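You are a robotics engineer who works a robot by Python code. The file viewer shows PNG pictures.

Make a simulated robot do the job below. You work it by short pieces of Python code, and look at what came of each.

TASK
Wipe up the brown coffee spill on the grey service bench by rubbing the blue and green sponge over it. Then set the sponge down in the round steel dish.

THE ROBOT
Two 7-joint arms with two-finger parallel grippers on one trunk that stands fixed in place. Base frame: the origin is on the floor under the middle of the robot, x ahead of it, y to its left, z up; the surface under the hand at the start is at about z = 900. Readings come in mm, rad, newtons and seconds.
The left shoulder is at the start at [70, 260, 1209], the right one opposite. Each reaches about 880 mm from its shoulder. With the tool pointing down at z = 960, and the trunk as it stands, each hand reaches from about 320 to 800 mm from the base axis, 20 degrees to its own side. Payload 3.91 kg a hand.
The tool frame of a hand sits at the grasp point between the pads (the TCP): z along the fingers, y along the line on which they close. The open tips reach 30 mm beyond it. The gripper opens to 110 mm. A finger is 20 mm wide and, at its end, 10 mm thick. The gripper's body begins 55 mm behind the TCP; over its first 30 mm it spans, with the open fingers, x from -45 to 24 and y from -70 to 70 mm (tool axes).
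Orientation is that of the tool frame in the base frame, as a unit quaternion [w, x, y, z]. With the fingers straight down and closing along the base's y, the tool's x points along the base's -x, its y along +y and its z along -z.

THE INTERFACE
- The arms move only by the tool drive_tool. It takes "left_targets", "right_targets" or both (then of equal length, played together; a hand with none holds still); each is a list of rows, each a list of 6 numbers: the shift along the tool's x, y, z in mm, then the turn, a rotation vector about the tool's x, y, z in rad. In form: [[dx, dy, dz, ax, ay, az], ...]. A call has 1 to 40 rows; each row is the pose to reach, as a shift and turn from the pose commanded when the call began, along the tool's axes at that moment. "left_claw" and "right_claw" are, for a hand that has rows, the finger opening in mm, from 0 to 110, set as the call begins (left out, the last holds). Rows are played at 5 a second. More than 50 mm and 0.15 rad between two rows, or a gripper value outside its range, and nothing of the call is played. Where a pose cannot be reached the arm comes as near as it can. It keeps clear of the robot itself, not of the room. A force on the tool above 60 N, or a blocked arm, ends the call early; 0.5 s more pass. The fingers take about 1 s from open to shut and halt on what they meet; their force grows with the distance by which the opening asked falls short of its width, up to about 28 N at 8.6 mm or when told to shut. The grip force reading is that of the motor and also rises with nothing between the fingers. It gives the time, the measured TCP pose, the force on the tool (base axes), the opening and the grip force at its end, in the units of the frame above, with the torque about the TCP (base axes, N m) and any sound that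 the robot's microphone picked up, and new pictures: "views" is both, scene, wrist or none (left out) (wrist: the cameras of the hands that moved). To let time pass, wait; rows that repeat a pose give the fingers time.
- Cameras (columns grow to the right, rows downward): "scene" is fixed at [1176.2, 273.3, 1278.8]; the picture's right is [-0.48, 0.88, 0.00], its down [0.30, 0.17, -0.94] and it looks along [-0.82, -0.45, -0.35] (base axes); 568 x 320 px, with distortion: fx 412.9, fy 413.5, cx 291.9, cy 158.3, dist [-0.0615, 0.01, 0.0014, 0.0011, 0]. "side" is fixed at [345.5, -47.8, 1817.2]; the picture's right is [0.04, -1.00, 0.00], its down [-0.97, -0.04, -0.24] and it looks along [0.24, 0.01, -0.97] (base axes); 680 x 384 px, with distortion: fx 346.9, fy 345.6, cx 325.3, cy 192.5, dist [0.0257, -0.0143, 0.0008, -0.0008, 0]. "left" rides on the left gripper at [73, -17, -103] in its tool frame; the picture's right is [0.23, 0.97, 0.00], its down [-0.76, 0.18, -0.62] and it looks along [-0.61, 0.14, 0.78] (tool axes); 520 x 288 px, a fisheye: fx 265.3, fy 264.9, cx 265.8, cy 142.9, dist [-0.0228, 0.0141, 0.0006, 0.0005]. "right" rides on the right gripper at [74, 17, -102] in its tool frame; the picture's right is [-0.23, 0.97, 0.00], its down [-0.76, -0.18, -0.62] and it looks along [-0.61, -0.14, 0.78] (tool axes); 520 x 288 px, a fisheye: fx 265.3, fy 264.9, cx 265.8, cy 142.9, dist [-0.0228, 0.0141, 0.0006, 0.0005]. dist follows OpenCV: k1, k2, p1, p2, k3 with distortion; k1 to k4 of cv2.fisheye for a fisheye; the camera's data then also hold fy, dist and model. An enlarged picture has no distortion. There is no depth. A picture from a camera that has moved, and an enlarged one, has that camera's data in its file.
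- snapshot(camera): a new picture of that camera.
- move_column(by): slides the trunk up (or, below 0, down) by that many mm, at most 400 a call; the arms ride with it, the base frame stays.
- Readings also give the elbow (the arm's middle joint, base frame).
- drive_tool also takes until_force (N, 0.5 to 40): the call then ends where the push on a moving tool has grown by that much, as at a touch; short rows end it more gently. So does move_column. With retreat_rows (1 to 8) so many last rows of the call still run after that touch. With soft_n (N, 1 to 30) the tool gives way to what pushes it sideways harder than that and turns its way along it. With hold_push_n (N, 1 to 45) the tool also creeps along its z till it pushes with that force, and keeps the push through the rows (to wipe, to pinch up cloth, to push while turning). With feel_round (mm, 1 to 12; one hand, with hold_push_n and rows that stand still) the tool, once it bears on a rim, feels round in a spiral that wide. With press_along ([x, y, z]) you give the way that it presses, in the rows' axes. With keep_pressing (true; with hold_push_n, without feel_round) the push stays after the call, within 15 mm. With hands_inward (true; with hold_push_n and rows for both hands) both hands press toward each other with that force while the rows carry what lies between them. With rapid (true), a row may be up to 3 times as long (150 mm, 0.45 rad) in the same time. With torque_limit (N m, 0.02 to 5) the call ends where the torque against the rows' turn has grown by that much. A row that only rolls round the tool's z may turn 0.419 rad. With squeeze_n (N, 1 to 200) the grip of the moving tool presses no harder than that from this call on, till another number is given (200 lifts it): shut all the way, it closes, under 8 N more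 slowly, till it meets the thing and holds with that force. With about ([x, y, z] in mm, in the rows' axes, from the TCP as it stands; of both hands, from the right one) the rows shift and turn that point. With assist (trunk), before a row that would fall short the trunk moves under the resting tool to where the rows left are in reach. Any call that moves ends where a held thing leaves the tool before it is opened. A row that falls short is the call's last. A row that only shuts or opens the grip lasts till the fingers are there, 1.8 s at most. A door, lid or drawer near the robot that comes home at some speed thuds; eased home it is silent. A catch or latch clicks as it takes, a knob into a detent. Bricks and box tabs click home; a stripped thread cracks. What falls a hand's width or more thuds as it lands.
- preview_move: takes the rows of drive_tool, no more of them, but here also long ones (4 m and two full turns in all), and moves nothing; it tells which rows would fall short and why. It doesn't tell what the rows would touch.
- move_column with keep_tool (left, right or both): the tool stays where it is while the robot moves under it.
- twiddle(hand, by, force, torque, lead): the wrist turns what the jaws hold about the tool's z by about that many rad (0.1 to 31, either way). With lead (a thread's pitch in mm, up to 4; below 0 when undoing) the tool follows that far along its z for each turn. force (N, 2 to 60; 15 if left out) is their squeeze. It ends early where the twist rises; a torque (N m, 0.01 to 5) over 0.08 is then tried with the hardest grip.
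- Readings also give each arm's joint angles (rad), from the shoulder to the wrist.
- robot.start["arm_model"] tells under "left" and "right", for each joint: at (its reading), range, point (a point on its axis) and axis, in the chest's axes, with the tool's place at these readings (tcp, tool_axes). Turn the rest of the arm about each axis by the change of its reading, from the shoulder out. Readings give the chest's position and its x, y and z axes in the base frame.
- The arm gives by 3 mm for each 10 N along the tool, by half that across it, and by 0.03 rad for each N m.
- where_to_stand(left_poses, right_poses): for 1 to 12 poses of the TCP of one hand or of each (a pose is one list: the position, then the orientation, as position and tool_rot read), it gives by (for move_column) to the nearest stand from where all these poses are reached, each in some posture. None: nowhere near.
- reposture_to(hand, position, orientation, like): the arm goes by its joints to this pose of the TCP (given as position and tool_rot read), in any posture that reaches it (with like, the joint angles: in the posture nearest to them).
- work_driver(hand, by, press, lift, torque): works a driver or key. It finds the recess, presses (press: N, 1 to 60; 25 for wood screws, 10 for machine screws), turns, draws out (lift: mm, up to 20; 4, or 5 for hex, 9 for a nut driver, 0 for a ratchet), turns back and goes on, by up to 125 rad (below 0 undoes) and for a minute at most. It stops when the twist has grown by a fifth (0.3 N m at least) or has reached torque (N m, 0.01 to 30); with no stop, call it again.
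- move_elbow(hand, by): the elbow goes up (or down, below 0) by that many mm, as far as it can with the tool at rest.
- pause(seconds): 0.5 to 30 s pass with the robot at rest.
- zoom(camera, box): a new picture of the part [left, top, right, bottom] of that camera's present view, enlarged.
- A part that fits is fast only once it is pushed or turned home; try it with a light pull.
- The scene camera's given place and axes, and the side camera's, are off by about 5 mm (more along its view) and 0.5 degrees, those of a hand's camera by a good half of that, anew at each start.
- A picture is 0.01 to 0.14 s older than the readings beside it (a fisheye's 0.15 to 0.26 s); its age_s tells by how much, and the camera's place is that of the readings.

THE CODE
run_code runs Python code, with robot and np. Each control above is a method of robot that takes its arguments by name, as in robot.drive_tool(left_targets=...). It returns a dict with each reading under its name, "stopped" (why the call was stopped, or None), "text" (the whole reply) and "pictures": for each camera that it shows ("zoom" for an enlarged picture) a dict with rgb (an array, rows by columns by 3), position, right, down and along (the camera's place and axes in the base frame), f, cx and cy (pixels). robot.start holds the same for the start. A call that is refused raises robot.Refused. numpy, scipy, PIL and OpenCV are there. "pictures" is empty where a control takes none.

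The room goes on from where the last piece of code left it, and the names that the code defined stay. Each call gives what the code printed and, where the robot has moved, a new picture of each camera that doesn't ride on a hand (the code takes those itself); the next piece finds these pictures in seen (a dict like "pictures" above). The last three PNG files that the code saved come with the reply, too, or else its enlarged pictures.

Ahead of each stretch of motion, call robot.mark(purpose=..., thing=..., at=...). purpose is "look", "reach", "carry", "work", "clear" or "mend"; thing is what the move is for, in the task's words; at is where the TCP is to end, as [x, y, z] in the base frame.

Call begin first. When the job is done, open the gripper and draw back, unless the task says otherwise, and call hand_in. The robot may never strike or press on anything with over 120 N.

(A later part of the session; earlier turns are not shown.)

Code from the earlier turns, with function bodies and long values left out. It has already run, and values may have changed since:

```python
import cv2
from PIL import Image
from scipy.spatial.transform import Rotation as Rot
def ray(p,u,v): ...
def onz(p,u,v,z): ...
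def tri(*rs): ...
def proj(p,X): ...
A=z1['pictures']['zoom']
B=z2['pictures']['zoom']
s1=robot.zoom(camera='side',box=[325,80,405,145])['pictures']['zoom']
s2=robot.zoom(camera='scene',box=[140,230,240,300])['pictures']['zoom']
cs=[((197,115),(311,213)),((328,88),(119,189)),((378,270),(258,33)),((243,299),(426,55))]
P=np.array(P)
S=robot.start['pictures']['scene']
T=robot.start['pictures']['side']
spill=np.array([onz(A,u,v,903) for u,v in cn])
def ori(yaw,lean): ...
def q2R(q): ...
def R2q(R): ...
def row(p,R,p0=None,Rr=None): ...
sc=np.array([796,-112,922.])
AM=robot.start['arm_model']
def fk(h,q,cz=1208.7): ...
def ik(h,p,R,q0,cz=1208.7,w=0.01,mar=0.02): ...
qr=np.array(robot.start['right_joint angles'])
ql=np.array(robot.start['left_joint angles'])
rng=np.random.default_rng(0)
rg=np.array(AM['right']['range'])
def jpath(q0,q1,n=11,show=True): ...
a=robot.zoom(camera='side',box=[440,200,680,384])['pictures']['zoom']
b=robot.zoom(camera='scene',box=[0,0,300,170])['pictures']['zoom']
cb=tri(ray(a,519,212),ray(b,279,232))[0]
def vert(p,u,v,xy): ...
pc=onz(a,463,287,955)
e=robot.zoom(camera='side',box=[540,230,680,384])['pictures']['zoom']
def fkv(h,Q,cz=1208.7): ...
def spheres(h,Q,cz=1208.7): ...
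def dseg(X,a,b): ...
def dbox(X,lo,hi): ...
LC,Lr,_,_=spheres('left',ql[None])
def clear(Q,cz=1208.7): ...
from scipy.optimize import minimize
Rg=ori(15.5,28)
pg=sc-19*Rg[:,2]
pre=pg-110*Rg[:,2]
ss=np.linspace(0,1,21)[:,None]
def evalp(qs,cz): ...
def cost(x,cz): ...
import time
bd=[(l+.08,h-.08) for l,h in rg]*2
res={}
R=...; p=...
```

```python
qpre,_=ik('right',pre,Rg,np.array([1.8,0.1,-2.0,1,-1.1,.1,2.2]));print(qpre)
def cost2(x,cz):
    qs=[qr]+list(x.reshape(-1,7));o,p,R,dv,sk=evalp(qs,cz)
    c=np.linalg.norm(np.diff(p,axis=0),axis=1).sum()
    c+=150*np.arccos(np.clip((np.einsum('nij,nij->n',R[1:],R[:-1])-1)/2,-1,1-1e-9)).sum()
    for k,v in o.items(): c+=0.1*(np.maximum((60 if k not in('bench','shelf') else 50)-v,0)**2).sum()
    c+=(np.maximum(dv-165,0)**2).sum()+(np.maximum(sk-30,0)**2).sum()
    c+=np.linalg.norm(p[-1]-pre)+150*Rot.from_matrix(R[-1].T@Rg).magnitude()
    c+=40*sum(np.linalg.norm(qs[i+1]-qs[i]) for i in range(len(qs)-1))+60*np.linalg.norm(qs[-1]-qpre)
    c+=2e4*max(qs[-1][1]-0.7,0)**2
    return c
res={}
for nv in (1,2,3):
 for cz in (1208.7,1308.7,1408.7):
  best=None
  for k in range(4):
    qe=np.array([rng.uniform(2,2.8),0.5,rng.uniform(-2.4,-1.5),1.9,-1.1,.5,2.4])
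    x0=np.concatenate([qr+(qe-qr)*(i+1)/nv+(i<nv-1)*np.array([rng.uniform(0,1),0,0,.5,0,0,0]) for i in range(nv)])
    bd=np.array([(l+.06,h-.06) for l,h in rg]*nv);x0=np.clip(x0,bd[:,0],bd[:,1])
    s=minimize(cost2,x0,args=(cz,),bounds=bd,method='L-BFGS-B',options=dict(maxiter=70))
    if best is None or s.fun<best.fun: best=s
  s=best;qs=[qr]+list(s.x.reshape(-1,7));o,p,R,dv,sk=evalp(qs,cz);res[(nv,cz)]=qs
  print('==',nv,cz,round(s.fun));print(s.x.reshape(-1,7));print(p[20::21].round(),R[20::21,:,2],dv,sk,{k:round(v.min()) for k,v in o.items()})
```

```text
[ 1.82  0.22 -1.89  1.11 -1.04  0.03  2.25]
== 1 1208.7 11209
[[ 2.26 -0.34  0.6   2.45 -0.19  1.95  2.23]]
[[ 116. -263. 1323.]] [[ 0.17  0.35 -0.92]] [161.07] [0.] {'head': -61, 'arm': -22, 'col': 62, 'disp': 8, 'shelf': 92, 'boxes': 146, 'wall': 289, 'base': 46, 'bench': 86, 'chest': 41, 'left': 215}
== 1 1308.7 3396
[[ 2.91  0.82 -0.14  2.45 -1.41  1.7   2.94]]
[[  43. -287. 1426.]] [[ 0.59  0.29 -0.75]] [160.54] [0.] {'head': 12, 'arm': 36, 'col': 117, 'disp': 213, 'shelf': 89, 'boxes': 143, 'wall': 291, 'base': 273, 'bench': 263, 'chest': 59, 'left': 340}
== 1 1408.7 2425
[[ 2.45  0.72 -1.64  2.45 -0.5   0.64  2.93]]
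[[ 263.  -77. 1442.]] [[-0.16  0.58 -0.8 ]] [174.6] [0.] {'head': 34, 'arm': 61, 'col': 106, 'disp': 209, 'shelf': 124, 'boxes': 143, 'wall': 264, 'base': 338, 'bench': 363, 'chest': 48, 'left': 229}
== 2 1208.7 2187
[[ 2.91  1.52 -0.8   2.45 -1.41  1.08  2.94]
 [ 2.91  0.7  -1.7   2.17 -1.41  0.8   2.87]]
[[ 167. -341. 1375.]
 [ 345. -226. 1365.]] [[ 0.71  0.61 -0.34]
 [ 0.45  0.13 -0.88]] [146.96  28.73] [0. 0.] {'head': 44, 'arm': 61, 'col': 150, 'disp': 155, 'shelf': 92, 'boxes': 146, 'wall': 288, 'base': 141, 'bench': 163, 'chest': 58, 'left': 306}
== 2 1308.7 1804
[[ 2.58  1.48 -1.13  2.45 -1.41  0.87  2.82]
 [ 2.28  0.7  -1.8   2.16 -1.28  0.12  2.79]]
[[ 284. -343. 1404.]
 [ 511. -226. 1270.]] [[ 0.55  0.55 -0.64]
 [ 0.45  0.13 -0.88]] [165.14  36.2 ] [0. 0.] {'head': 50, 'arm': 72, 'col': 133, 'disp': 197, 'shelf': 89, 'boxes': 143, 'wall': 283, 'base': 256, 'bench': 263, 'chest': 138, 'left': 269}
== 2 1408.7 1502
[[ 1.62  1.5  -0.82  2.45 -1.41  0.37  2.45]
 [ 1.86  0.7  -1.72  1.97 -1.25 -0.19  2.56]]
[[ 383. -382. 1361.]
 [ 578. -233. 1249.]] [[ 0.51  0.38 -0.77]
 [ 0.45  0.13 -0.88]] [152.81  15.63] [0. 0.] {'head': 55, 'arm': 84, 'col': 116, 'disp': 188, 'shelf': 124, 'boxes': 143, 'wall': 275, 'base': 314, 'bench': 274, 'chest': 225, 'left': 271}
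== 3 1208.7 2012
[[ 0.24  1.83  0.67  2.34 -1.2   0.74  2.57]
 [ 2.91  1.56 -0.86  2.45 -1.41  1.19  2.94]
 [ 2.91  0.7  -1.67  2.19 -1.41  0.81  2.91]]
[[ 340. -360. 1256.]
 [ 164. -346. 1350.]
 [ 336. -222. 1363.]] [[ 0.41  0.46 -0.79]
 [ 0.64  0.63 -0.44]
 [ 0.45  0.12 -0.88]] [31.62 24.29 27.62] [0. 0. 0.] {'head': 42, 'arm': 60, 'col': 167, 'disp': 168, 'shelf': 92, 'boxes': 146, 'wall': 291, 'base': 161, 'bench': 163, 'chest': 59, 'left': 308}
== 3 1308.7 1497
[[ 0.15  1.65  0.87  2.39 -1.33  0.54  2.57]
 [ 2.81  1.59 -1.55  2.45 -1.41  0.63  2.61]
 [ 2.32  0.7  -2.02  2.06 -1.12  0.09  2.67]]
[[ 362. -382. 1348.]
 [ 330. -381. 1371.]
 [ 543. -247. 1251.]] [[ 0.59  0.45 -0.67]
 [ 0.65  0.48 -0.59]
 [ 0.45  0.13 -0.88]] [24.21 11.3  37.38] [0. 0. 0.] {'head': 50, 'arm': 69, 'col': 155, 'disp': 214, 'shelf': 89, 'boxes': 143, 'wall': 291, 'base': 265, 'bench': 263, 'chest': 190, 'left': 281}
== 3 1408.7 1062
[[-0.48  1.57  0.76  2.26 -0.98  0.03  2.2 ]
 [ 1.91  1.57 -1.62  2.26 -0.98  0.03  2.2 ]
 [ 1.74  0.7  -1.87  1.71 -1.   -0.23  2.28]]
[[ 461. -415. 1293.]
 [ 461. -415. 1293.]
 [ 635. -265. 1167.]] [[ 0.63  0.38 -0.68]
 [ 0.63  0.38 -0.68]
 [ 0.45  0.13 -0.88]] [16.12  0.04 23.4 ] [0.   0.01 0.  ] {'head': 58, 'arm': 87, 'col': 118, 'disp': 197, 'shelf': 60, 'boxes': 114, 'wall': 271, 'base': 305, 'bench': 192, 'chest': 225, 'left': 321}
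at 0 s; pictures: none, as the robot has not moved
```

```python
CZ=1408.7
pre=pg-100*Rg[:,2]+[0,0,10]
top=pre+[0,0,220]
def cost3(x,cz):
    qs=[qr]+list(x.reshape(-1,7));o,p,R,dv,sk=evalp(qs,cz)
    c=np.linalg.norm(np.diff(p,axis=0),axis=1).sum()
    c+=150*np.arccos(np.clip((np.einsum('nij,nij->n',R[1:],R[:-1])-1)/2,-1,1-1e-9)).sum()
    for k,v in o.items(): c+=0.1*(np.maximum(75-v,0)**2).sum()
    c+=(np.maximum(dv-155,0)**2).sum()+(np.maximum(sk-20,0)**2).sum()
    c+=0.5*((p[-1]-top)**2).sum()+20000*((R[-1]-Rg)**2).sum()
    c+=40*sum(np.linalg.norm(qs[i+1]-qs[i]) for i in range(len(qs)-1))+60*np.linalg.norm(qs[-1]-qpre)
    return c
bd=np.array([(l+.12,h-.12) for l,h in rg]*2)
x0=np.clip(np.r_[res[(2,1408.7)][1],qpre+.01],bd[:,0],bd[:,1])
s=minimize(cost3,x0,args=(CZ,),bounds=bd,method='L-BFGS-B',options=dict(maxiter=300))
qv,qe=s.x.reshape(2,7);qe,_=ik('right',top,Rg,qe,CZ)
o,p,R,dv,sk=evalp([qr,qv,qe],CZ)
print(qv,qe,dv,sk,{k:round(v.min()) for k,v in o.items()})
Qa=np.concatenate([qr+ss*(qv-qr),qv+ss*(qe-qv)]);J=fkv('right',Qa,CZ)[2]
for i in range(0,42,2): print(p[i].round(),R[i,:,2],J[i,3].round(),J[i,5].round(),min((round(v[i]),k) for k,v in o.items()))
print(top,pre)
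for cz in np.linspace(1208,1409,5): print(cz,{k:round(v.min()) for k,v in clear(qr[None],cz)[0].items()})
for cz in np.linspace(1188,1409,5): print(cz,{k:round(v.min()) for k,v in clear(qe[None],cz)[0].items()})
```

```text
[ 1.79  1.53 -0.93  2.39 -1.35  0.38  2.48] [ 1.84  0.2  -1.87  1.06 -1.08  0.06  2.22] [155.27  40.57] [0. 0.] {'head': 69, 'arm': 98, 'col': 119, 'disp': 204, 'shelf': 91, 'boxes': 138, 'wall': 273, 'base': 337, 'bench': 282, 'chest': 225, 'left': 179}
[ 521. -360. 1340.] [-0.  0. -1.] [ 290. -453. 1651.] [ 521. -360. 1530.] (124, 'shelf')
[ 489. -428. 1391.] [ 0.12 -0.03 -0.99] [ 218. -488. 1674.] [ 467. -423. 1580.] (172, 'shelf')
[ 448. -482. 1421.] [ 0.21 -0.02 -0.98] [ 146. -521. 1674.] [ 407. -477. 1606.] (198, 'head')
[ 407. -518. 1429.] [ 0.3   0.01 -0.95] [  83. -551. 1652.] [ 350. -520. 1610.] (157, 'head')
[ 375. -536. 1421.] [ 0.37  0.07 -0.93] [  35. -577. 1615.] [ 304. -549. 1597.] (122, 'head')
[ 357. -537. 1404.] [ 0.44  0.14 -0.89] [   6. -599. 1568.] [ 273. -564. 1573.] (98, 'head')
[ 353. -522. 1387.] [ 0.49  0.22 -0.84] [  -2. -616. 1519.] [ 260. -565. 1547.] (91, 'head')
[ 360. -496. 1377.] [ 0.53  0.3  -0.79] [   9. -629. 1476.] [ 259. -553. 1527.] (102, 'head')
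[ 372. -462. 1376.] [ 0.55  0.37 -0.75] [  35. -636. 1445.] [ 267. -531. 1518.] (128, 'head')
[ 385. -424. 1384.] [ 0.57  0.41 -0.71] [  70. -639. 1431.] [ 277. -501. 1520.] (113, 'head')
[ 393. -386. 1400.] [ 0.58  0.42 -0.69] [ 106. -637. 1436.] [ 282. -467. 1532.] (92, 'head')
[ 414. -375. 1402.] [ 0.56  0.46 -0.69] [ 132. -633. 1441.] [ 309. -462. 1534.] (81, 'head')
[ 458. -351. 1402.] [ 0.51  0.51 -0.7 ] [ 181. -621. 1450.] [ 362. -447. 1535.] (70, 'head')
[ 502. -324. 1395.] [ 0.46  0.53 -0.71] [ 228. -602. 1459.] [ 415. -425. 1530.] (72, 'head')
[ 543. -295. 1382.] [ 0.42  0.54 -0.74] [ 272. -576. 1467.] [ 464. -396. 1521.] (89, 'head')
[ 582. -265. 1363.] [ 0.38  0.52 -0.76] [ 312. -545. 1475.] [ 509. -363. 1509.] (115, 'head')
[ 617. -235. 1341.] [ 0.36  0.48 -0.8 ] [ 347. -509. 1482.] [ 549. -327. 1493.] (109, 'shelf')
[ 649. -207. 1317.] [ 0.35  0.43 -0.83] [ 377. -469. 1488.] [ 582. -288. 1476.] (101, 'shelf')
[ 678. -182. 1294.] [ 0.36  0.35 -0.86] [ 402. -425. 1493.] [ 610. -249. 1458.] (98, 'shelf')
[ 705. -159. 1274.] [ 0.38  0.27 -0.88] [ 420. -378. 1497.] [ 633. -209. 1443.] (97, 'shelf')
[ 730. -137. 1261.] [ 0.42  0.17 -0.89] [ 433. -330. 1499.] [ 650. -170. 1430.] (93, 'shelf')
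[ 742.16 -126.93 1257.07] [ 742.16 -126.93 1037.07]
1208.0 {'head': 141, 'arm': 165, 'col': 214, 'disp': 189, 'shelf': 92, 'boxes': 146, 'wall': 291, 'base': 237, 'bench': 162, 'chest': 225, 'left': 340}
1258.25 {'head': 178, 'arm': 204, 'col': 241, 'disp': 200, 'shelf': 88, 'boxes': 143, 'wall': 291, 'base': 268, 'bench': 212, 'chest': 225, 'left': 340}
1308.5 {'head': 219, 'arm': 242, 'col': 274, 'disp': 220, 'shelf': 89, 'boxes': 143, 'wall': 291, 'base': 303, 'bench': 263, 'chest': 225, 'left': 340}
1358.75 {'head': 251, 'arm': 275, 'col': 309, 'disp': 246, 'shelf': 105, 'boxes': 143, 'wall': 291, 'base': 342, 'bench': 313, 'chest': 225, 'left': 340}
1409.0 {'head': 287, 'arm': 311, 'col': 319, 'disp': 278, 'shelf': 124, 'boxes': 143, 'wall': 291, 'base': 384, 'bench': 363, 'chest': 225, 'left': 340}
1188.0 {'head': 246, 'arm': 259, 'col': 326, 'disp': 256, 'shelf': 153, 'boxes': 198, 'wall': 305, 'base': 203, 'bench': 61, 'chest': 231, 'left': 179}
1243.25 {'head': 248, 'arm': 263, 'col': 329, 'disp': 285, 'shelf': 124, 'boxes': 170, 'wall': 305, 'base': 254, 'bench': 117, 'chest': 231, 'left': 179}
1298.5 {'head': 258, 'arm': 275, 'col': 337, 'disp': 320, 'shelf': 103, 'boxes': 154, 'wall': 305, 'base': 306, 'bench': 172, 'chest': 231, 'left': 179}
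1353.75 {'head': 275, 'arm': 293, 'col': 353, 'disp': 358, 'shelf': 99, 'boxes': 151, 'wall': 305, 'base': 359, 'bench': 227, 'chest': 231, 'left': 179}
1409.0 {'head': 296, 'arm': 317, 'col': 374, 'disp': 400, 'shelf': 91, 'boxes': 143, 'wall': 305, 'base': 413, 'bench': 282, 'chest': 231, 'left': 179}
at 0 s; pictures: none, as the robot has not moved
```

```python
L=lambda v:[float(a) for a in v]
robot.mark(purpose='reach',thing='blue and green sponge',at=L(pg))
r=robot.move_column(by=200);print(r['text'])
cz=r['chest position'][2]
if r['stopped'] is None and abs(cz-CZ)<15:
    pv,Rv,_=fk('right',qv,cz)
    try:
        r=robot.reposture_to(hand='right',position=L(pv),orientation=R2q(Rv),like=L(qv));print(r['text'])
    except robot.Refused as ex: print('refused',ex)
```

```text
clock: 3.0
left_position: [612.0, 166.2, 1416.4]
left_tool_rot: [-0.001, 0.0, 1.0, 0.0]
left_contact_force: [-0.3, 0.1, 0.1]
left_wrist_torque: [0.02, -0.01, 0.0]
left_width: 110.0
left_grasp_force: 0.1
left_joint angles: [2.281, 0.023, -2.32, 0.991, -1.456, 0.965, 2.311]
left_elbow: [373.2, 247.4, 1639.2]
right_position: [522.6, -359.8, 1338.8]
right_tool_rot: [-0.001, 0.0, 1.0, 0.001]
right_contact_force: [0.4, 0.4, -0.4]
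right_wrist_torque: [-0.01, -0.04, 0.02]
right_width: 110.3
right_grasp_force: 0.1
right_joint angles: [-0.663, 2.56, 0.635, 1.733, -1.124, 0.658, 2.519]
right_elbow: [289.1, -451.3, 1651.2]
trunk travel left (down, up): [-919.0, 21.0]
chest position: [1.2, 0.1, 1409.1]
chest axes: [[1.0, 0.0, -0.0006], [0.0, 1.0, 0.0002], [0.0006, -0.0002, 1.0]]
clock: 8.2
left_position: [609.1, 167.0, 1417.4]
left_tool_rot: [-0.001, 0.0, 1.0, 0.0]
left_contact_force: [-0.3, 1.2, 0.7]
left_wrist_torque: [-0.03, 0.01, -0.06]
left_width: 110.0
left_grasp_force: 0.0
left_joint angles: [2.279, 0.026, -2.313, 0.995, -1.457, 0.958, 2.314]
left_elbow: [369.0, 249.0, 1641.7]
right_position: [392.9, -386.4, 1399.9]
right_tool_rot: [0.339, -0.088, 0.915, 0.199]
right_contact_force: [-0.5, 0.3, -0.2]
right_wrist_torque: [0.01, 0.03, 0.03]
right_width: 110.3
right_grasp_force: 0.1
right_joint angles: [1.593, 1.525, -0.73, 2.396, -1.353, 0.379, 2.478]
right_elbow: [103.8, -636.3, 1433.6]
trunk travel left (down, up): [-919.0, 21.0]
chest position: [-0.5, 0.5, 1409.5]
chest axes: [[1.0, 0.0, 0.0], [0.0, 1.0, 0.0001], [0.0, -0.0001, 1.0]]
at 8 s; pictures: scene, side
```

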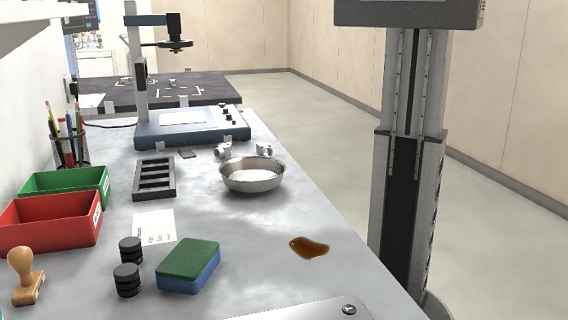

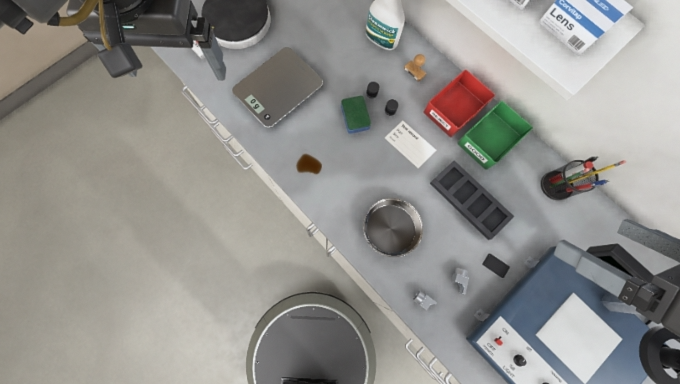

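```python
qn=np.array(r['right_joint angles'])
o,p,R,dv,sk=evalp([qn,qe],CZ);cl={k:round(v.min()) for k,v in o.items()};print(dv,sk,cl)
if min(cl.values())>50 and dv.max()<150:
    try:
        r=robot.reposture_to(hand='right',position=L(top),orientation=R2q(Rg),like=L(qe));print(r['text'])
    except robot.Refused as ex: print('refused',ex)
```

```text
[31.52] [0.] {'head': 51, 'arm': 80, 'col': 111, 'disp': 246, 'shelf': 91, 'boxes': 143, 'wall': 300, 'base': 368, 'bench': 277, 'chest': 231, 'left': 179}
clock: 11.3
left_position: [609.4, 166.9, 1417.5]
left_tool_rot: [-0.001, 0.0, 1.0, 0.0]
left_contact_force: [0.5, -0.7, 0.1]
left_wrist_torque: [0.0, -0.02, 0.02]
left_width: 110.0
left_grasp_force: 0.1
left_joint angles: [2.279, 0.026, -2.313, 0.993, -1.457, 0.958, 2.313]
left_elbow: [369.0, 249.0, 1641.7]
right_position: [742.4, -126.4, 1256.1]
right_tool_rot: [0.242, -0.131, 0.961, 0.033]
right_contact_force: [-0.1, -0.2, -0.3]
right_wrist_torque: [0.02, 0.02, 0.01]
right_width: 110.3
right_grasp_force: 0.0
right_joint angles: [1.803, 0.208, -1.787, 1.049, -1.126, 0.007, 2.178]
right_elbow: [437.4, -308.1, 1493.1]
trunk travel left (down, up): [-921.0, 19.0]
chest position: [-0.3, 0.4, 1409.4]
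chest axes: [[1.0, 0.0, -0.0002], [0.0, 1.0, 0.0002], [0.0002, -0.0002, 1.0]]
at 11 s; pictures: scene, side
```

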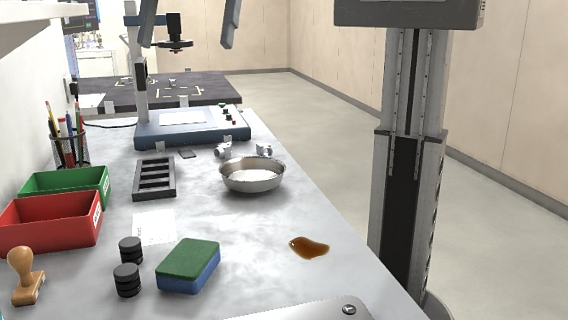

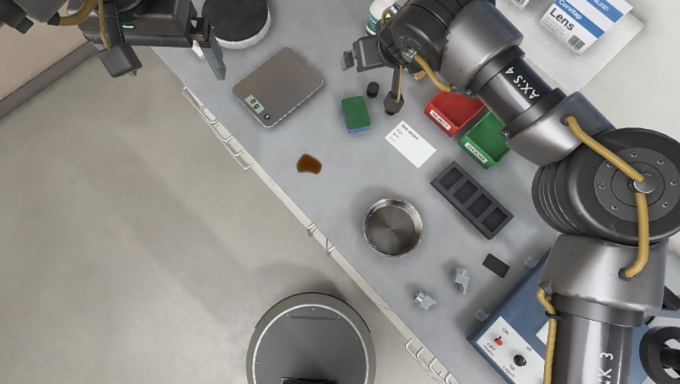

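```python
w0=robot.snapshot(camera='right')['pictures']['right']
r=robot.move_column(by=-220);print(r['text'])
w1=robot.snapshot(camera='right')['pictures']['right']
def show(p,name,pts=None,k=2):
    im=cv2.resize(np.ascontiguousarray(p['rgb']),None,fx=k,fy=k,interpolation=cv2.INTER_CUBIC)
    if pts is not None:
        for u,v in proj(p,pts): cv2.circle(im,(int(round((u+.5)*k-.5)),int(round((v+.5)*k-.5))),3,(255,0,0),-1)
    Image.fromarray(im).save(name)
show(w0,'w0.png',np.r_[P,spill[::12]]);show(w1,'w1.png',P)
```

```text
clock: 14.6
left_position: [611.2, 165.8, 1199.3]
left_tool_rot: [0.0, 0.0, 1.0, 0.0]
left_contact_force: [-0.3, -0.1, 0.7]
left_wrist_torque: [0.02, 0.02, 0.0]
left_width: 110.0
left_grasp_force: 0.1
left_joint angles: [2.283, 0.023, -2.32, 0.993, -1.452, 0.965, 2.314]
left_elbow: [371.2, 244.6, 1421.7]
right_position: [742.3, -126.2, 1038.0]
right_tool_rot: [0.242, -0.131, 0.961, 0.033]
right_contact_force: [-0.4, 0.3, -0.5]
right_wrist_torque: [0.01, -0.03, 0.0]
right_width: 110.3
right_grasp_force: 0.0
right_joint angles: [1.81, 0.206, -1.806, 1.051, -1.114, 0.019, 2.189]
right_elbow: [435.3, -305.1, 1273.7]
trunk travel left (down, up): [-701.0, 239.0]
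chest position: [0.2, 0.1, 1191.0]
chest axes: [[1.0, 0.0, 0.0001], [0.0, 1.0, -0.0002], [-0.0001, 0.0002, 1.0]]
at 15 s; pictures: scene, side, w0.png, w1.png
```

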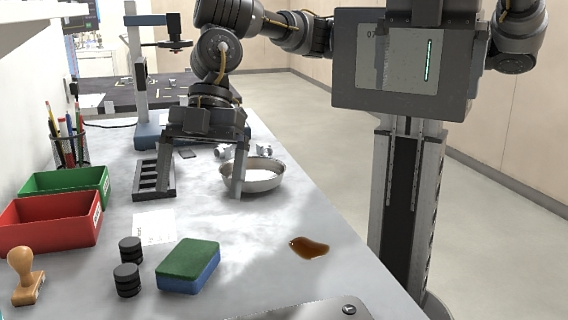

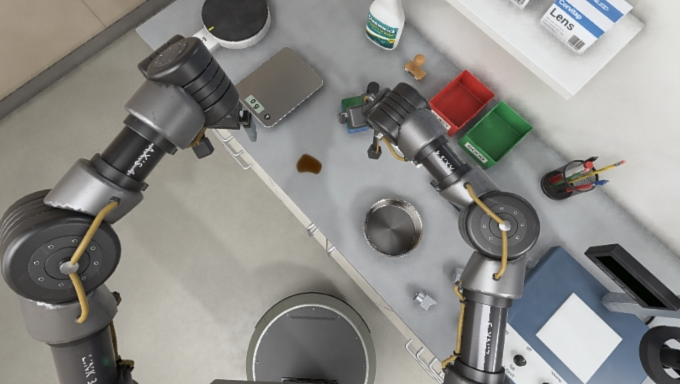

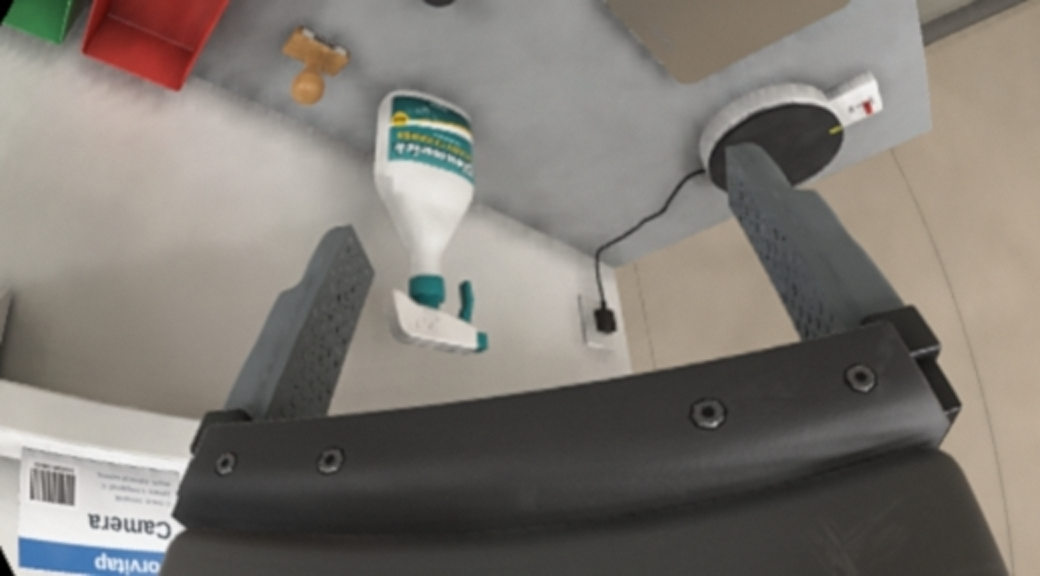

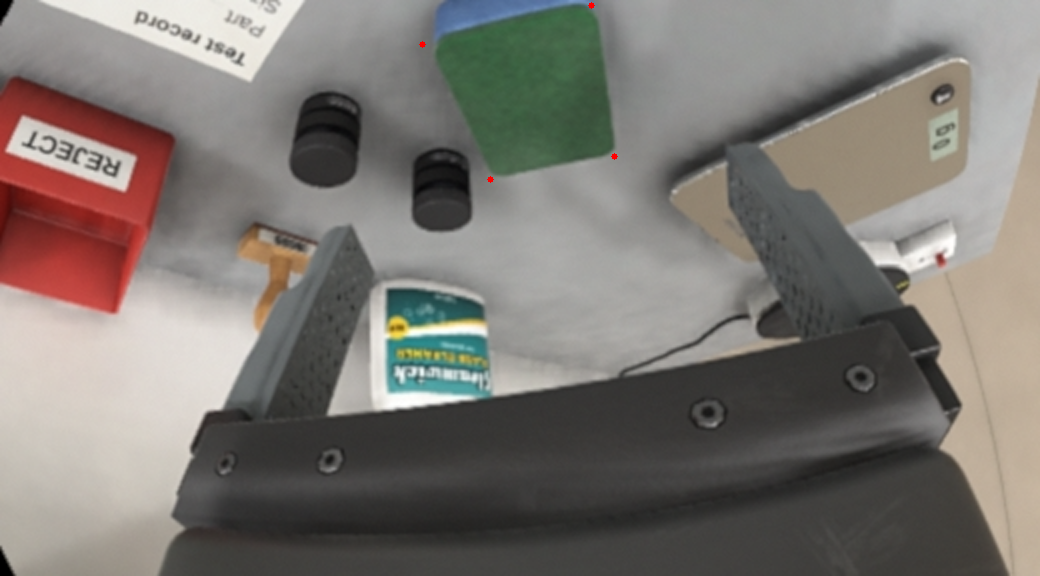

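```python
h2=lambda u,v:((u+.5)/2-.5,(v+.5)/2-.5)
wc=[(616,155),(497,178),(432,38),(597,2)]
W=np.array([onz(w1,*h2(*a_),934) for a_ in wc]);print(W,W.mean(0),[np.linalg.norm(W[i]-W[(i+1)%4]) for i in range(4)])
d_=(W[0]+W[1]-W[2]-W[3]);print(np.degrees(np.arctan2(d_[1],d_[0])))
for (a_,b_),c_ in zip(cs,wc): print(tri(ray(s1,*a_),ray(s2,*b_),ray(w1,*h2(*c_))))
print('card',tri(ray(A,509,162),ray(w1,*h2(251,81))))
print('tips',proj(w1,[np.array(r['right_position'])+q2R(r['right_tool_rot'])@np.array(v) for v in ([0,55,30],[0,-55,30],[10,55,30],[-10,55,30])])*2)
cp=np.array(r['right_position']);cR=q2R(r['right_tool_rot'])
def tcp_for(c,yaw,z=939.5):
    R=ori(yaw,28);p=np.array([c[0],c[1],0.])-19*R[:,2];p[2]=z;return p,R
seq=[tcp_for((796,-111),15.5),tcp_for((790,-105),15.5,975),tcp_for((660,-25),15.5,975),tcp_for((660,-25),15.5),tcp_for((636,55),15.5),tcp_for((660,-40),15.5),tcp_for((600,-100),15.5,1010),tcp_for((478,-212),15.5,1010),tcp_for((478,-212),15.5,943)]
print(robot.preview_move(right_targets=[row(*s_) for s_ in seq])['text'])
q=np.array(r['right_joint angles'])
for p_,R_ in seq:
    q,e_=ik('right',p_,R_,q,1191,w=.3);print(q,round(e_,1),{k:round(v.min()) for k,v in clear(q[None],1191)[0].items()})
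zz=robot.zoom(camera='scene',box=[135,90,275,215])['pictures']['zoom']
show(zz,'zz.png',[cp+cR@np.array(v) for v in ([0,55,30],[0,-55,30],[0,55,0],[0,-55,0])])
```

```text
[[ 834.31  -66.25  934.  ]
 [ 850.32 -126.1   934.  ]
 [ 755.86 -152.01  934.  ]
 [ 740.05  -91.75  934.  ]] [ 795.14 -109.02  934.  ] [np.float64(61.94918433223953), np.float64(97.94843401915269), np.float64(62.29976427367054), np.float64(97.64523904531546)]
15.237909648140498
(array([832.74, -67.55, 935.76]), [np.float64(2.6), np.float64(1.9), np.float64(0.7)])
(array([ 850.65, -128.36,  934.46]), [np.float64(3.4), np.float64(1.2), np.float64(2.3)])
(array([ 758.78, -154.62,  932.79]), [np.float64(2.4), np.float64(0.5), np.float64(2.9)])
(array([741.55, -92.95, 933.48]), [np.float64(1.5), np.float64(0.3), np.float64(1.7)])
card (array([ 798.64, -250.56,  894.99]), [np.float64(1.6), np.float64(1.6)])
tips [[718.22 168.81]
 [361.48 239.88]
 [716.32 137.72]
 [719.6  198.16]]
every row is in reach
[ 1.63  0.01 -1.96  0.62 -0.92  0.15  2.05] 0.0 {'head': 280, 'arm': 296, 'col': 395, 'disp': 291, 'shelf': 165, 'boxes': 214, 'wall': 283, 'base': 191, 'bench': -35, 'chest': 224, 'left': 174}
[ 1.69  0.03 -1.94  0.7  -0.98  0.14  2.08] 0.0 {'head': 277, 'arm': 292, 'col': 390, 'disp': 293, 'shelf': 162, 'boxes': 209, 'wall': 291, 'base': 198, 'bench': 0, 'chest': 224, 'left': 165}
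[ 1.76  0.11 -1.83  1.42 -1.12 -0.2   2.6 ] 0.0 {'head': 265, 'arm': 279, 'col': 359, 'disp': 274, 'shelf': 189, 'boxes': 243, 'wall': 402, 'base': 202, 'bench': 0, 'chest': 228, 'left': 97}
[ 1.7   0.11 -1.86  1.4  -1.07 -0.25  2.59] 0.0 {'head': 266, 'arm': 281, 'col': 362, 'disp': 267, 'shelf': 188, 'boxes': 242, 'wall': 401, 'base': 194, 'bench': -35, 'chest': 230, 'left': 109}
[ 1.69 -0.08 -1.84  1.3  -1.12 -0.25  2.68] 0.0 {'head': 295, 'arm': 310, 'col': 418, 'disp': 334, 'shelf': 242, 'boxes': 294, 'wall': 455, 'base': 207, 'bench': -35, 'chest': 214, 'left': 50}
[ 1.7   0.15 -1.86  1.44 -1.07 -0.25  2.58] 0.0 {'head': 258, 'arm': 272, 'col': 347, 'disp': 254, 'shelf': 180, 'boxes': 235, 'wall': 391, 'base': 192, 'bench': -35, 'chest': 234, 'left': 122}
[ 1.86  0.35 -1.81  1.83 -1.2  -0.23  2.77] 0.0 {'head': 205, 'arm': 220, 'col': 270, 'disp': 214, 'shelf': 165, 'boxes': 221, 'wall': 356, 'base': 200, 'bench': 35, 'chest': 245, 'left': 156}
[ 2.29  0.52 -2.38  2.41 -0.79 -0.33  2.98] 0.0 {'head': 142, 'arm': 163, 'col': 211, 'disp': 248, 'shelf': 249, 'boxes': 286, 'wall': 366, 'base': 215, 'bench': 35, 'chest': 169, 'left': 299}
[ 2.09  0.5  -2.42  2.37 -0.75 -0.53  2.93] 0.0 {'head': 141, 'arm': 159, 'col': 206, 'disp': 204, 'shelf': 200, 'boxes': 249, 'wall': 344, 'base': 200, 'bench': -32, 'chest': 181, 'left': 323}
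at 15 s; pictures: scene, side, zz.png
```

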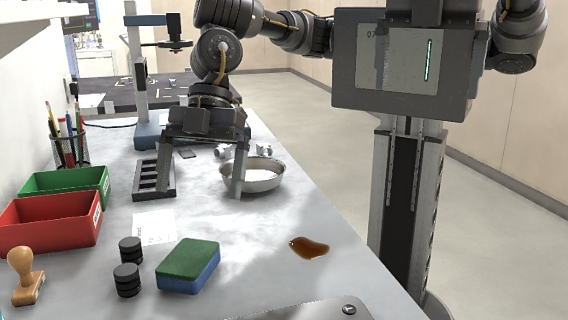

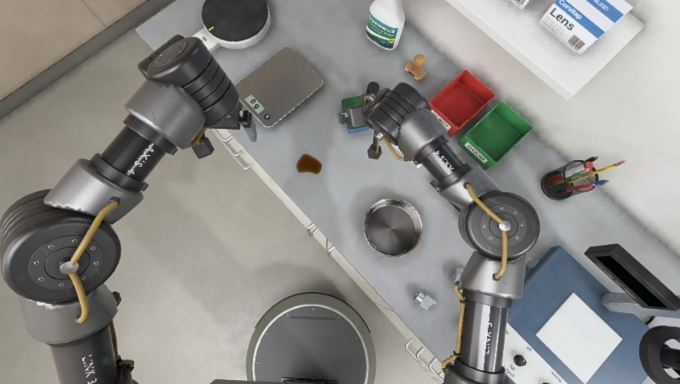

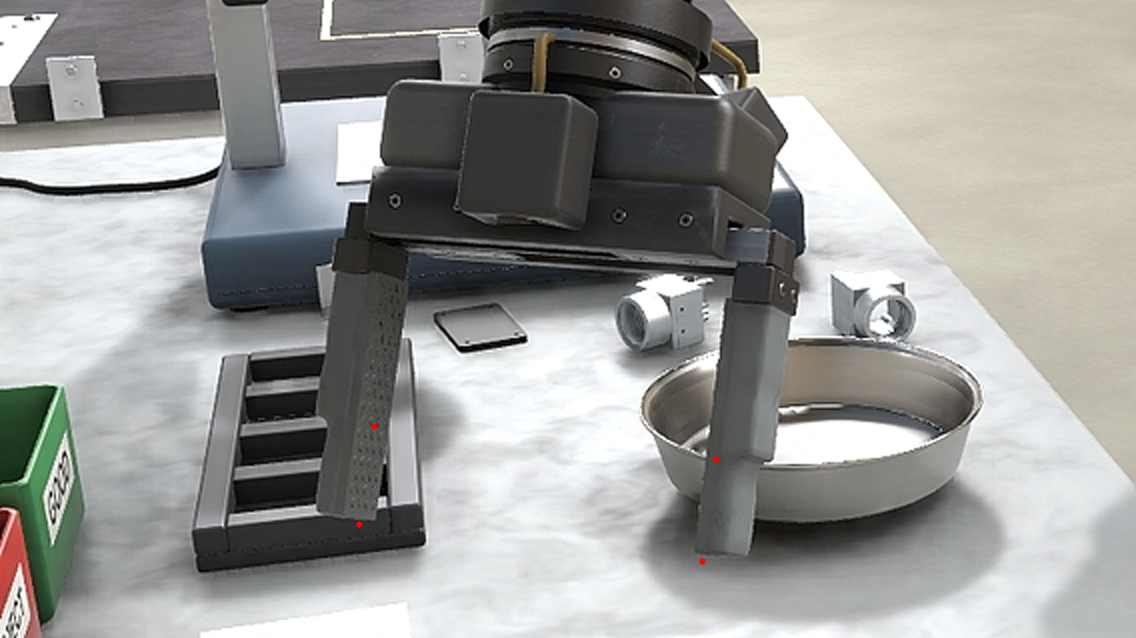

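```python
def sync(r):
    global cp,cR
    cp=np.array(r['right_position'],float);cR=q2R(r['right_tool_rot'])
def brief(r):
    print('stopped',r['stopped'])
    print('\n'.join(l for l in r['text'].split('\n') if not l.startswith(('left','chest axes','trunk'))))
sync(r)
pg,Rg=tcp_for((795.5,-110.5),15.4,939)
rows=[]
for s_ in (0.08,0.25,0.47,0.68,0.85,0.96,1):
    p_=cp+(pg-cp)*s_;p_[:2]=cp[:2]+(pg-cp)[:2]*(1-(1-s_)**1.4)
    rows.append(row(p_,Rg))
robot.mark(purpose='reach',thing='blue and green sponge',at=L(pg))
r=robot.drive_tool(right_targets=rows,right_claw=88,views='wrist');brief(r);print(pg)
show(r['pictures']['right'],'w.png')
zz=robot.zoom(camera='scene',box=[110,190,270,310])['pictures']['zoom'];show(zz,'zz.png')
```

```text
stopped None
clock: 16.4
right_position: [786.8, -113.2, 937.3]
right_tool_rot: [0.238, -0.133, 0.962, 0.032]
right_contact_force: [0.5, 0.3, -0.9]
right_wrist_torque: [0.03, -0.03, 0.0]
right_width: 88.0
right_grasp_force: 0.1
right_joint angles: [1.614, 0.01, -1.906, 0.592, -0.956, 0.119, 1.993]
right_elbow: [449.3, -234.4, 1193.6]
right joints allow a turn about the tool's z of: [5.585, -5.585]
chest position: [0.6, -0.1, 1190.9]
[ 786.9  -112.87  939.  ]
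at 16 s; pictures: scene, side, w.png, zz.png
```

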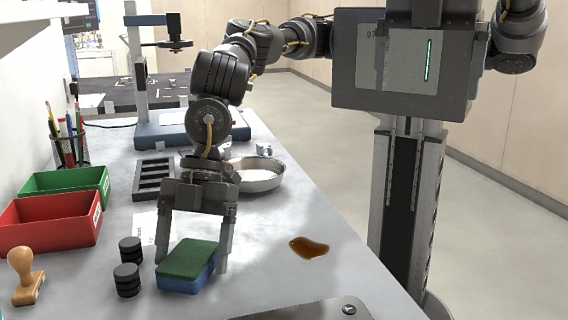

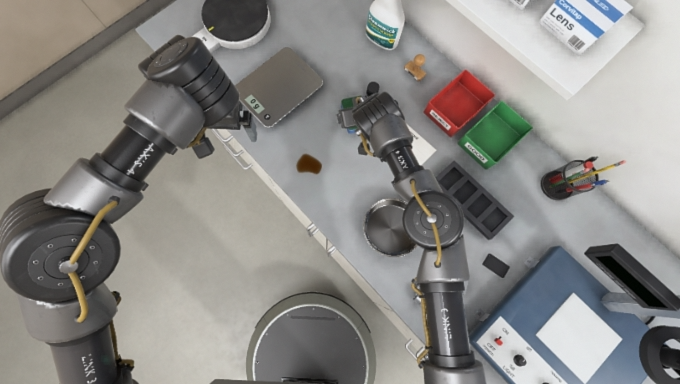

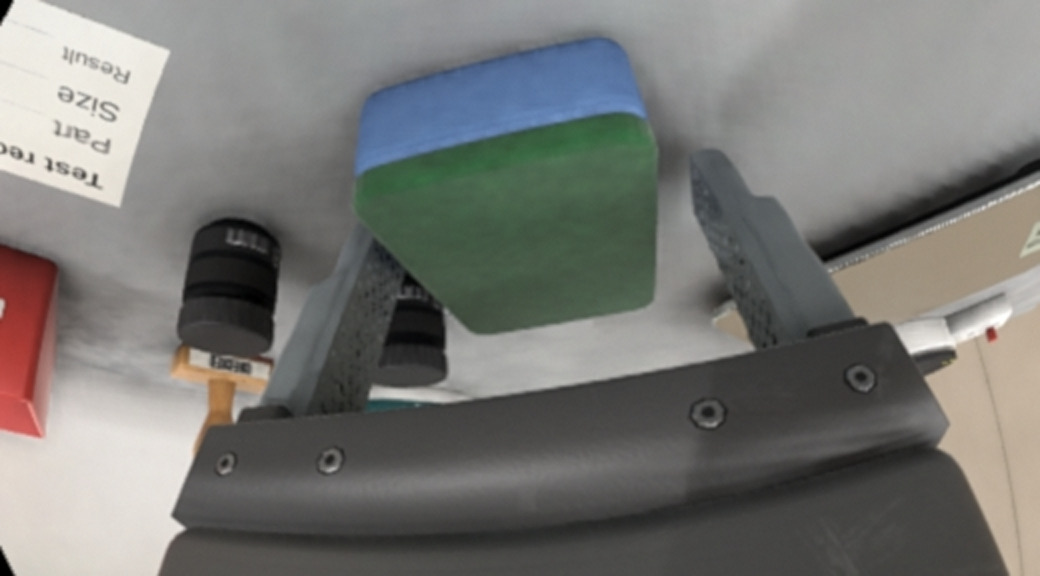

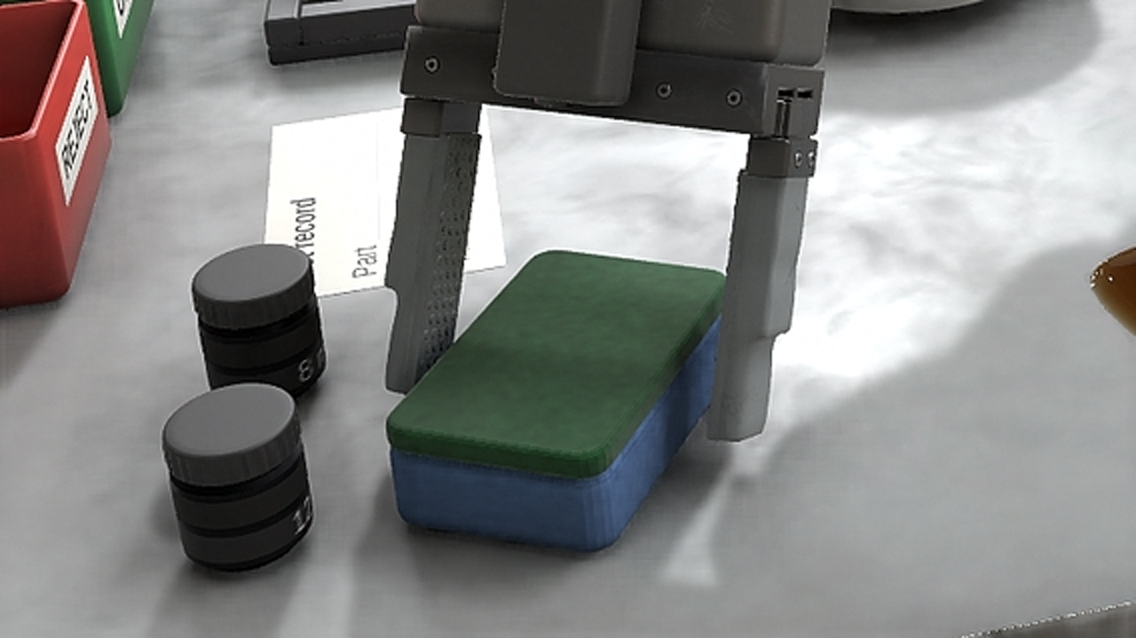

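```python
w2=r['pictures']['right']
print('card',tri(ray(w2,*h2(120,207)),ray(w1,*h2(251,81))),tri(ray(w2,*h2(120,207)),ray(A,509,162)),tri(ray(w2,*h2(170,50)),ray(A,451,217),ray(B,125,109)))
print('sponge',tri(ray(w2,*h2(655,305)),ray(w1,*h2(616,155))),tri(ray(w2,*h2(475,337)),ray(w1,*h2(497,178))))
cp,cR=pg.copy(),Rg.copy()
pg=pg+[0,0,1]
r=robot.drive_tool(right_targets=[row(pg,Rg)],right_claw=0,squeeze_n=18,views='wrist');brief(r)
cp,cR=pg.copy(),Rg.copy()
show(r['pictures']['right'],'w.png')
zz=robot.zoom(camera='scene',box=[110,190,270,310])['pictures']['zoom'];show(zz,'zz.png')
```

```text
card (array([ 794.1 , -246.32,  901.06]), [np.float64(0.5), np.float64(0.5)]) (array([ 796.81, -250.62,  897.83]), [np.float64(0.8), np.float64(0.8)]) (array([ 737.38, -195.87,  902.24]), [np.float64(1.6), np.float64(2.8), np.float64(1.6)])
sponge (array([841.51, -64.12, 928.54]), [np.float64(0.4), np.float64(0.4)]) (array([ 853.1, -127.5,  931.6]), [np.float64(1.6), np.float64(1.6)])
stopped None
clock: 18.1
right_position: [787.3, -113.0, 938.8]
right_tool_rot: [0.238, -0.129, 0.962, 0.032]
right_contact_force: [-0.7, -1.0, 1.4]
right_wrist_torque: [-0.02, -0.03, 0.01]
right_width: 50.8
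right_grasp_force: 5.6
right_joint angles: [1.616, 0.007, -1.902, 0.586, -0.962, 0.117, 1.997]
right_elbow: [448.8, -235.5, 1197.4]
right joints allow a turn about the tool's z of: [5.585, -5.585]
chest position: [0.5, -0.0, 1190.9]
at 18 s; pictures: scene, side, w.png, zz.png
```

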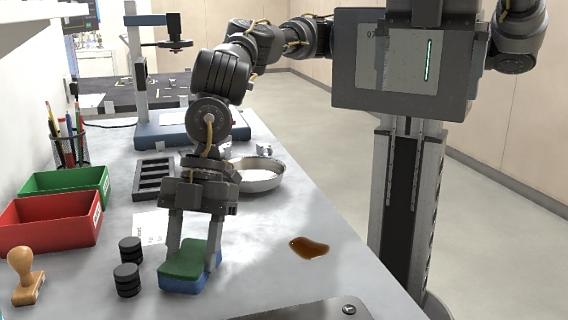

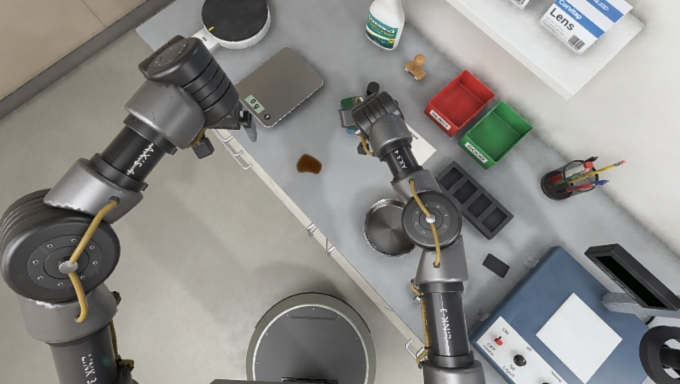

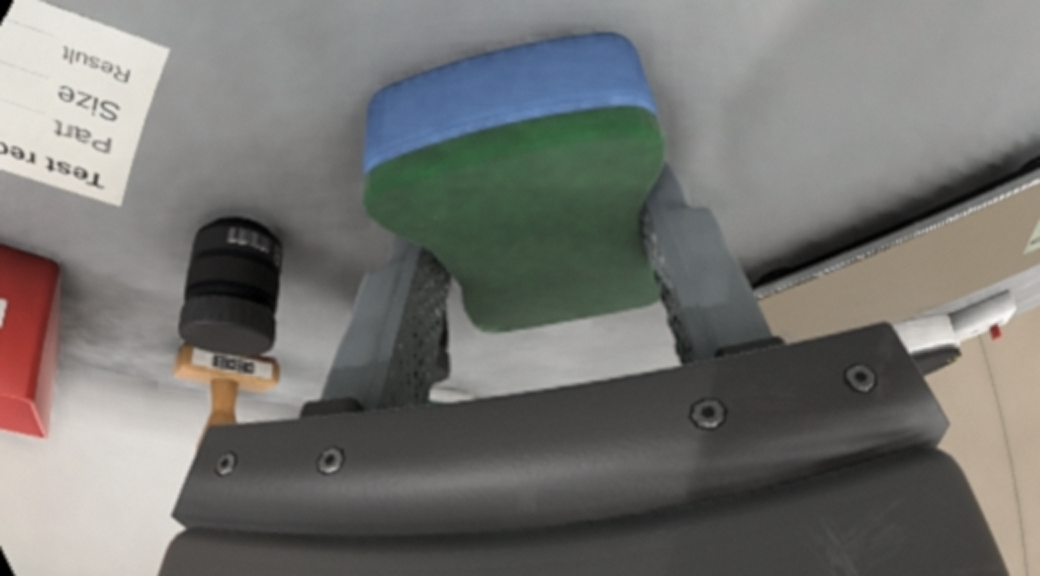

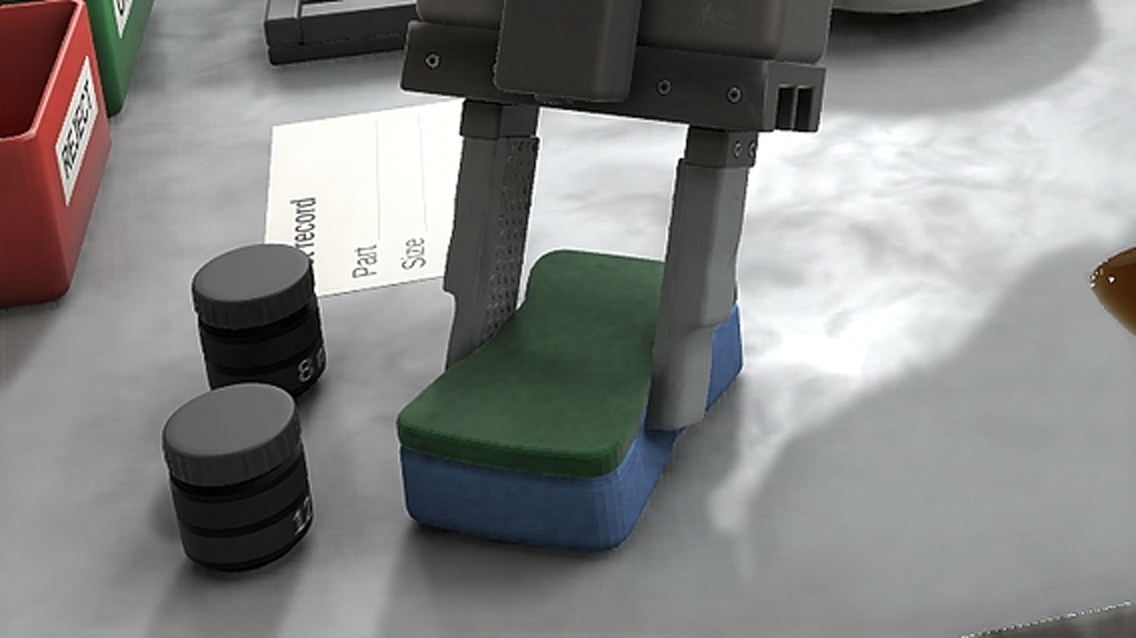

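```python
t=robot.snapshot(camera='right');print(t['text']);show(t['pictures']['right'],'w.png')
if 'right_width' not in t:
    r=robot.pause(seconds=0.5);brief(r)
```

```text
taken
stopped None
clock: 18.6
right_position: [787.6, -113.2, 939.3]
right_tool_rot: [0.238, -0.129, 0.962, 0.032]
right_contact_force: [1.0, 0.2, 2.3]
right_mean force: [-0.25, 0.05, 1.41]
right_wrist_torque: [-0.03, 0.0, -0.03]
right_width: 40.8
right_grasp_force: 8.3
right_joint angles: [1.616, 0.005, -1.904, 0.583, -0.962, 0.119, 1.995]
right_elbow: [448.8, -235.5, 1197.4]
chest position: [0.3, -0.0, 1190.9]
at 19 s; pictures: scene, side, w.png
```

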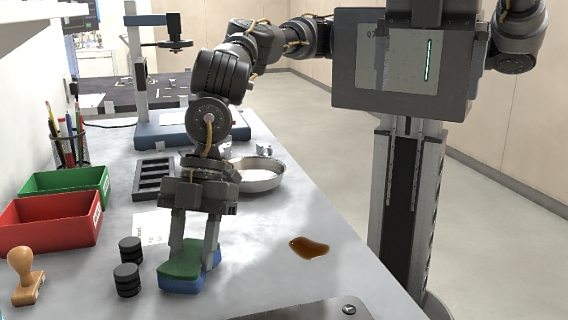

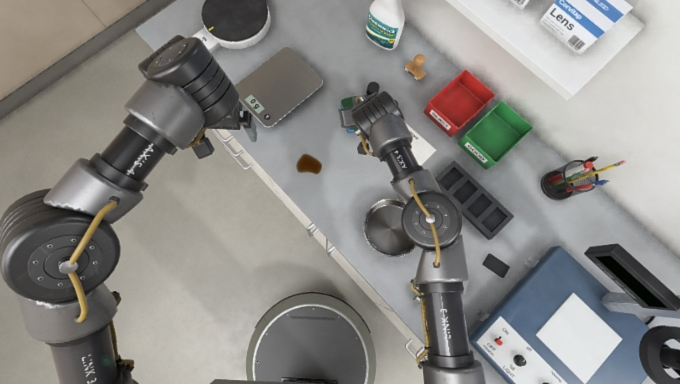

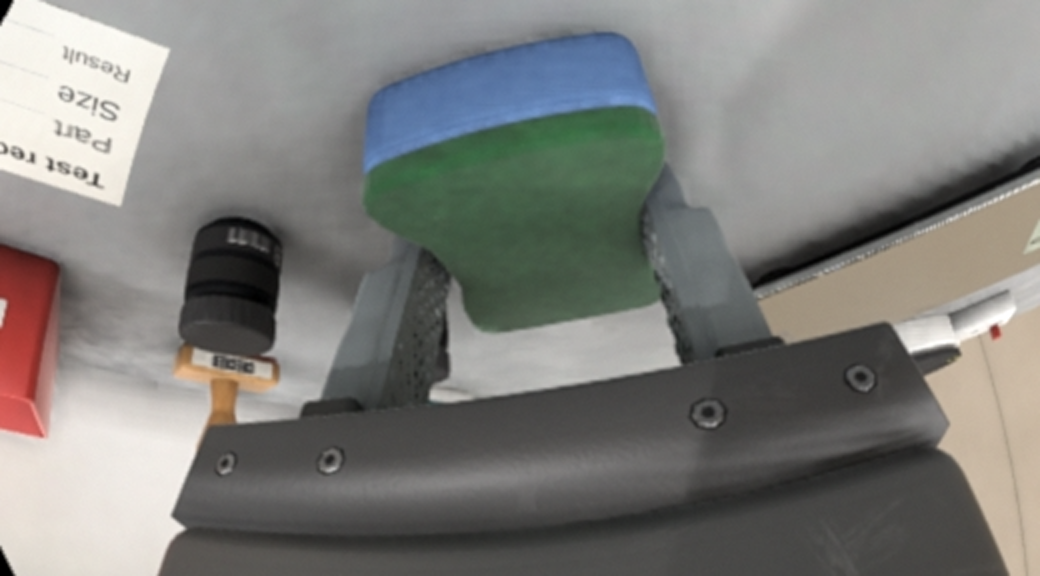

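```python
yaw=15.4
U=np.array([np.cos(np.radians(yaw)),np.sin(np.radians(yaw))]);V=np.array([-U[1],U[0]])
sp=spill[:,:2]+[0,2]
uu=sp@U;vv=sp@V;c0=U*(uu.min()+uu.max())/2+V*(vv.min()+vv.max())/2
print(c0,np.ptp(uu),np.ptp(vv))
pe,_=tcp_for(c0-58*V,yaw,943)
rows=[]
n=10
for i in range(1,n+1):
    t_=i/n;s_=t_**3*(10-15*t_+6*t_**2)
    p_=cp+(pe-cp)*s_+[0,0,40*np.sin(np.pi*t_)**1.2 if i<n else 0]
    rows.append(row(p_,Rg))
robot.mark(purpose='carry',thing='blue and green sponge',at=L(pe))
r=robot.drive_tool(right_targets=rows,right_claw=37,views='wrist');brief(r);print(pe)
cp=pe.copy()
show(r['pictures']['right'],'w.png')
zz=robot.zoom(camera='scene',box=[220,180,380,290])['pictures']['zoom'];show(zz,'zz.png')
```

```text
[650.31  13.84] 63.038085109458734 67.79900870205621
stopped None
clock: 21.1
right_position: [657.3, -45.2, 942.8]
right_tool_rot: [0.239, -0.128, 0.962, 0.031]
right_contact_force: [0.8, 0.0, 0.3]
right_wrist_torque: [-0.04, -0.04, 0.03]
right_width: 39.0
right_grasp_force: 7.9
right_joint angles: [1.66, 0.161, -1.768, 1.4, -1.131, -0.284, 2.522]
right_elbow: [445.8, -288.9, 1219.1]
right joints allow a turn about the tool's z of: [0.698, -5.934]
chest position: [0.4, -0.1, 1190.5]
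[657.11 -44.44 943.  ]
at 21 s; pictures: scene, side, w.png, zz.png
```

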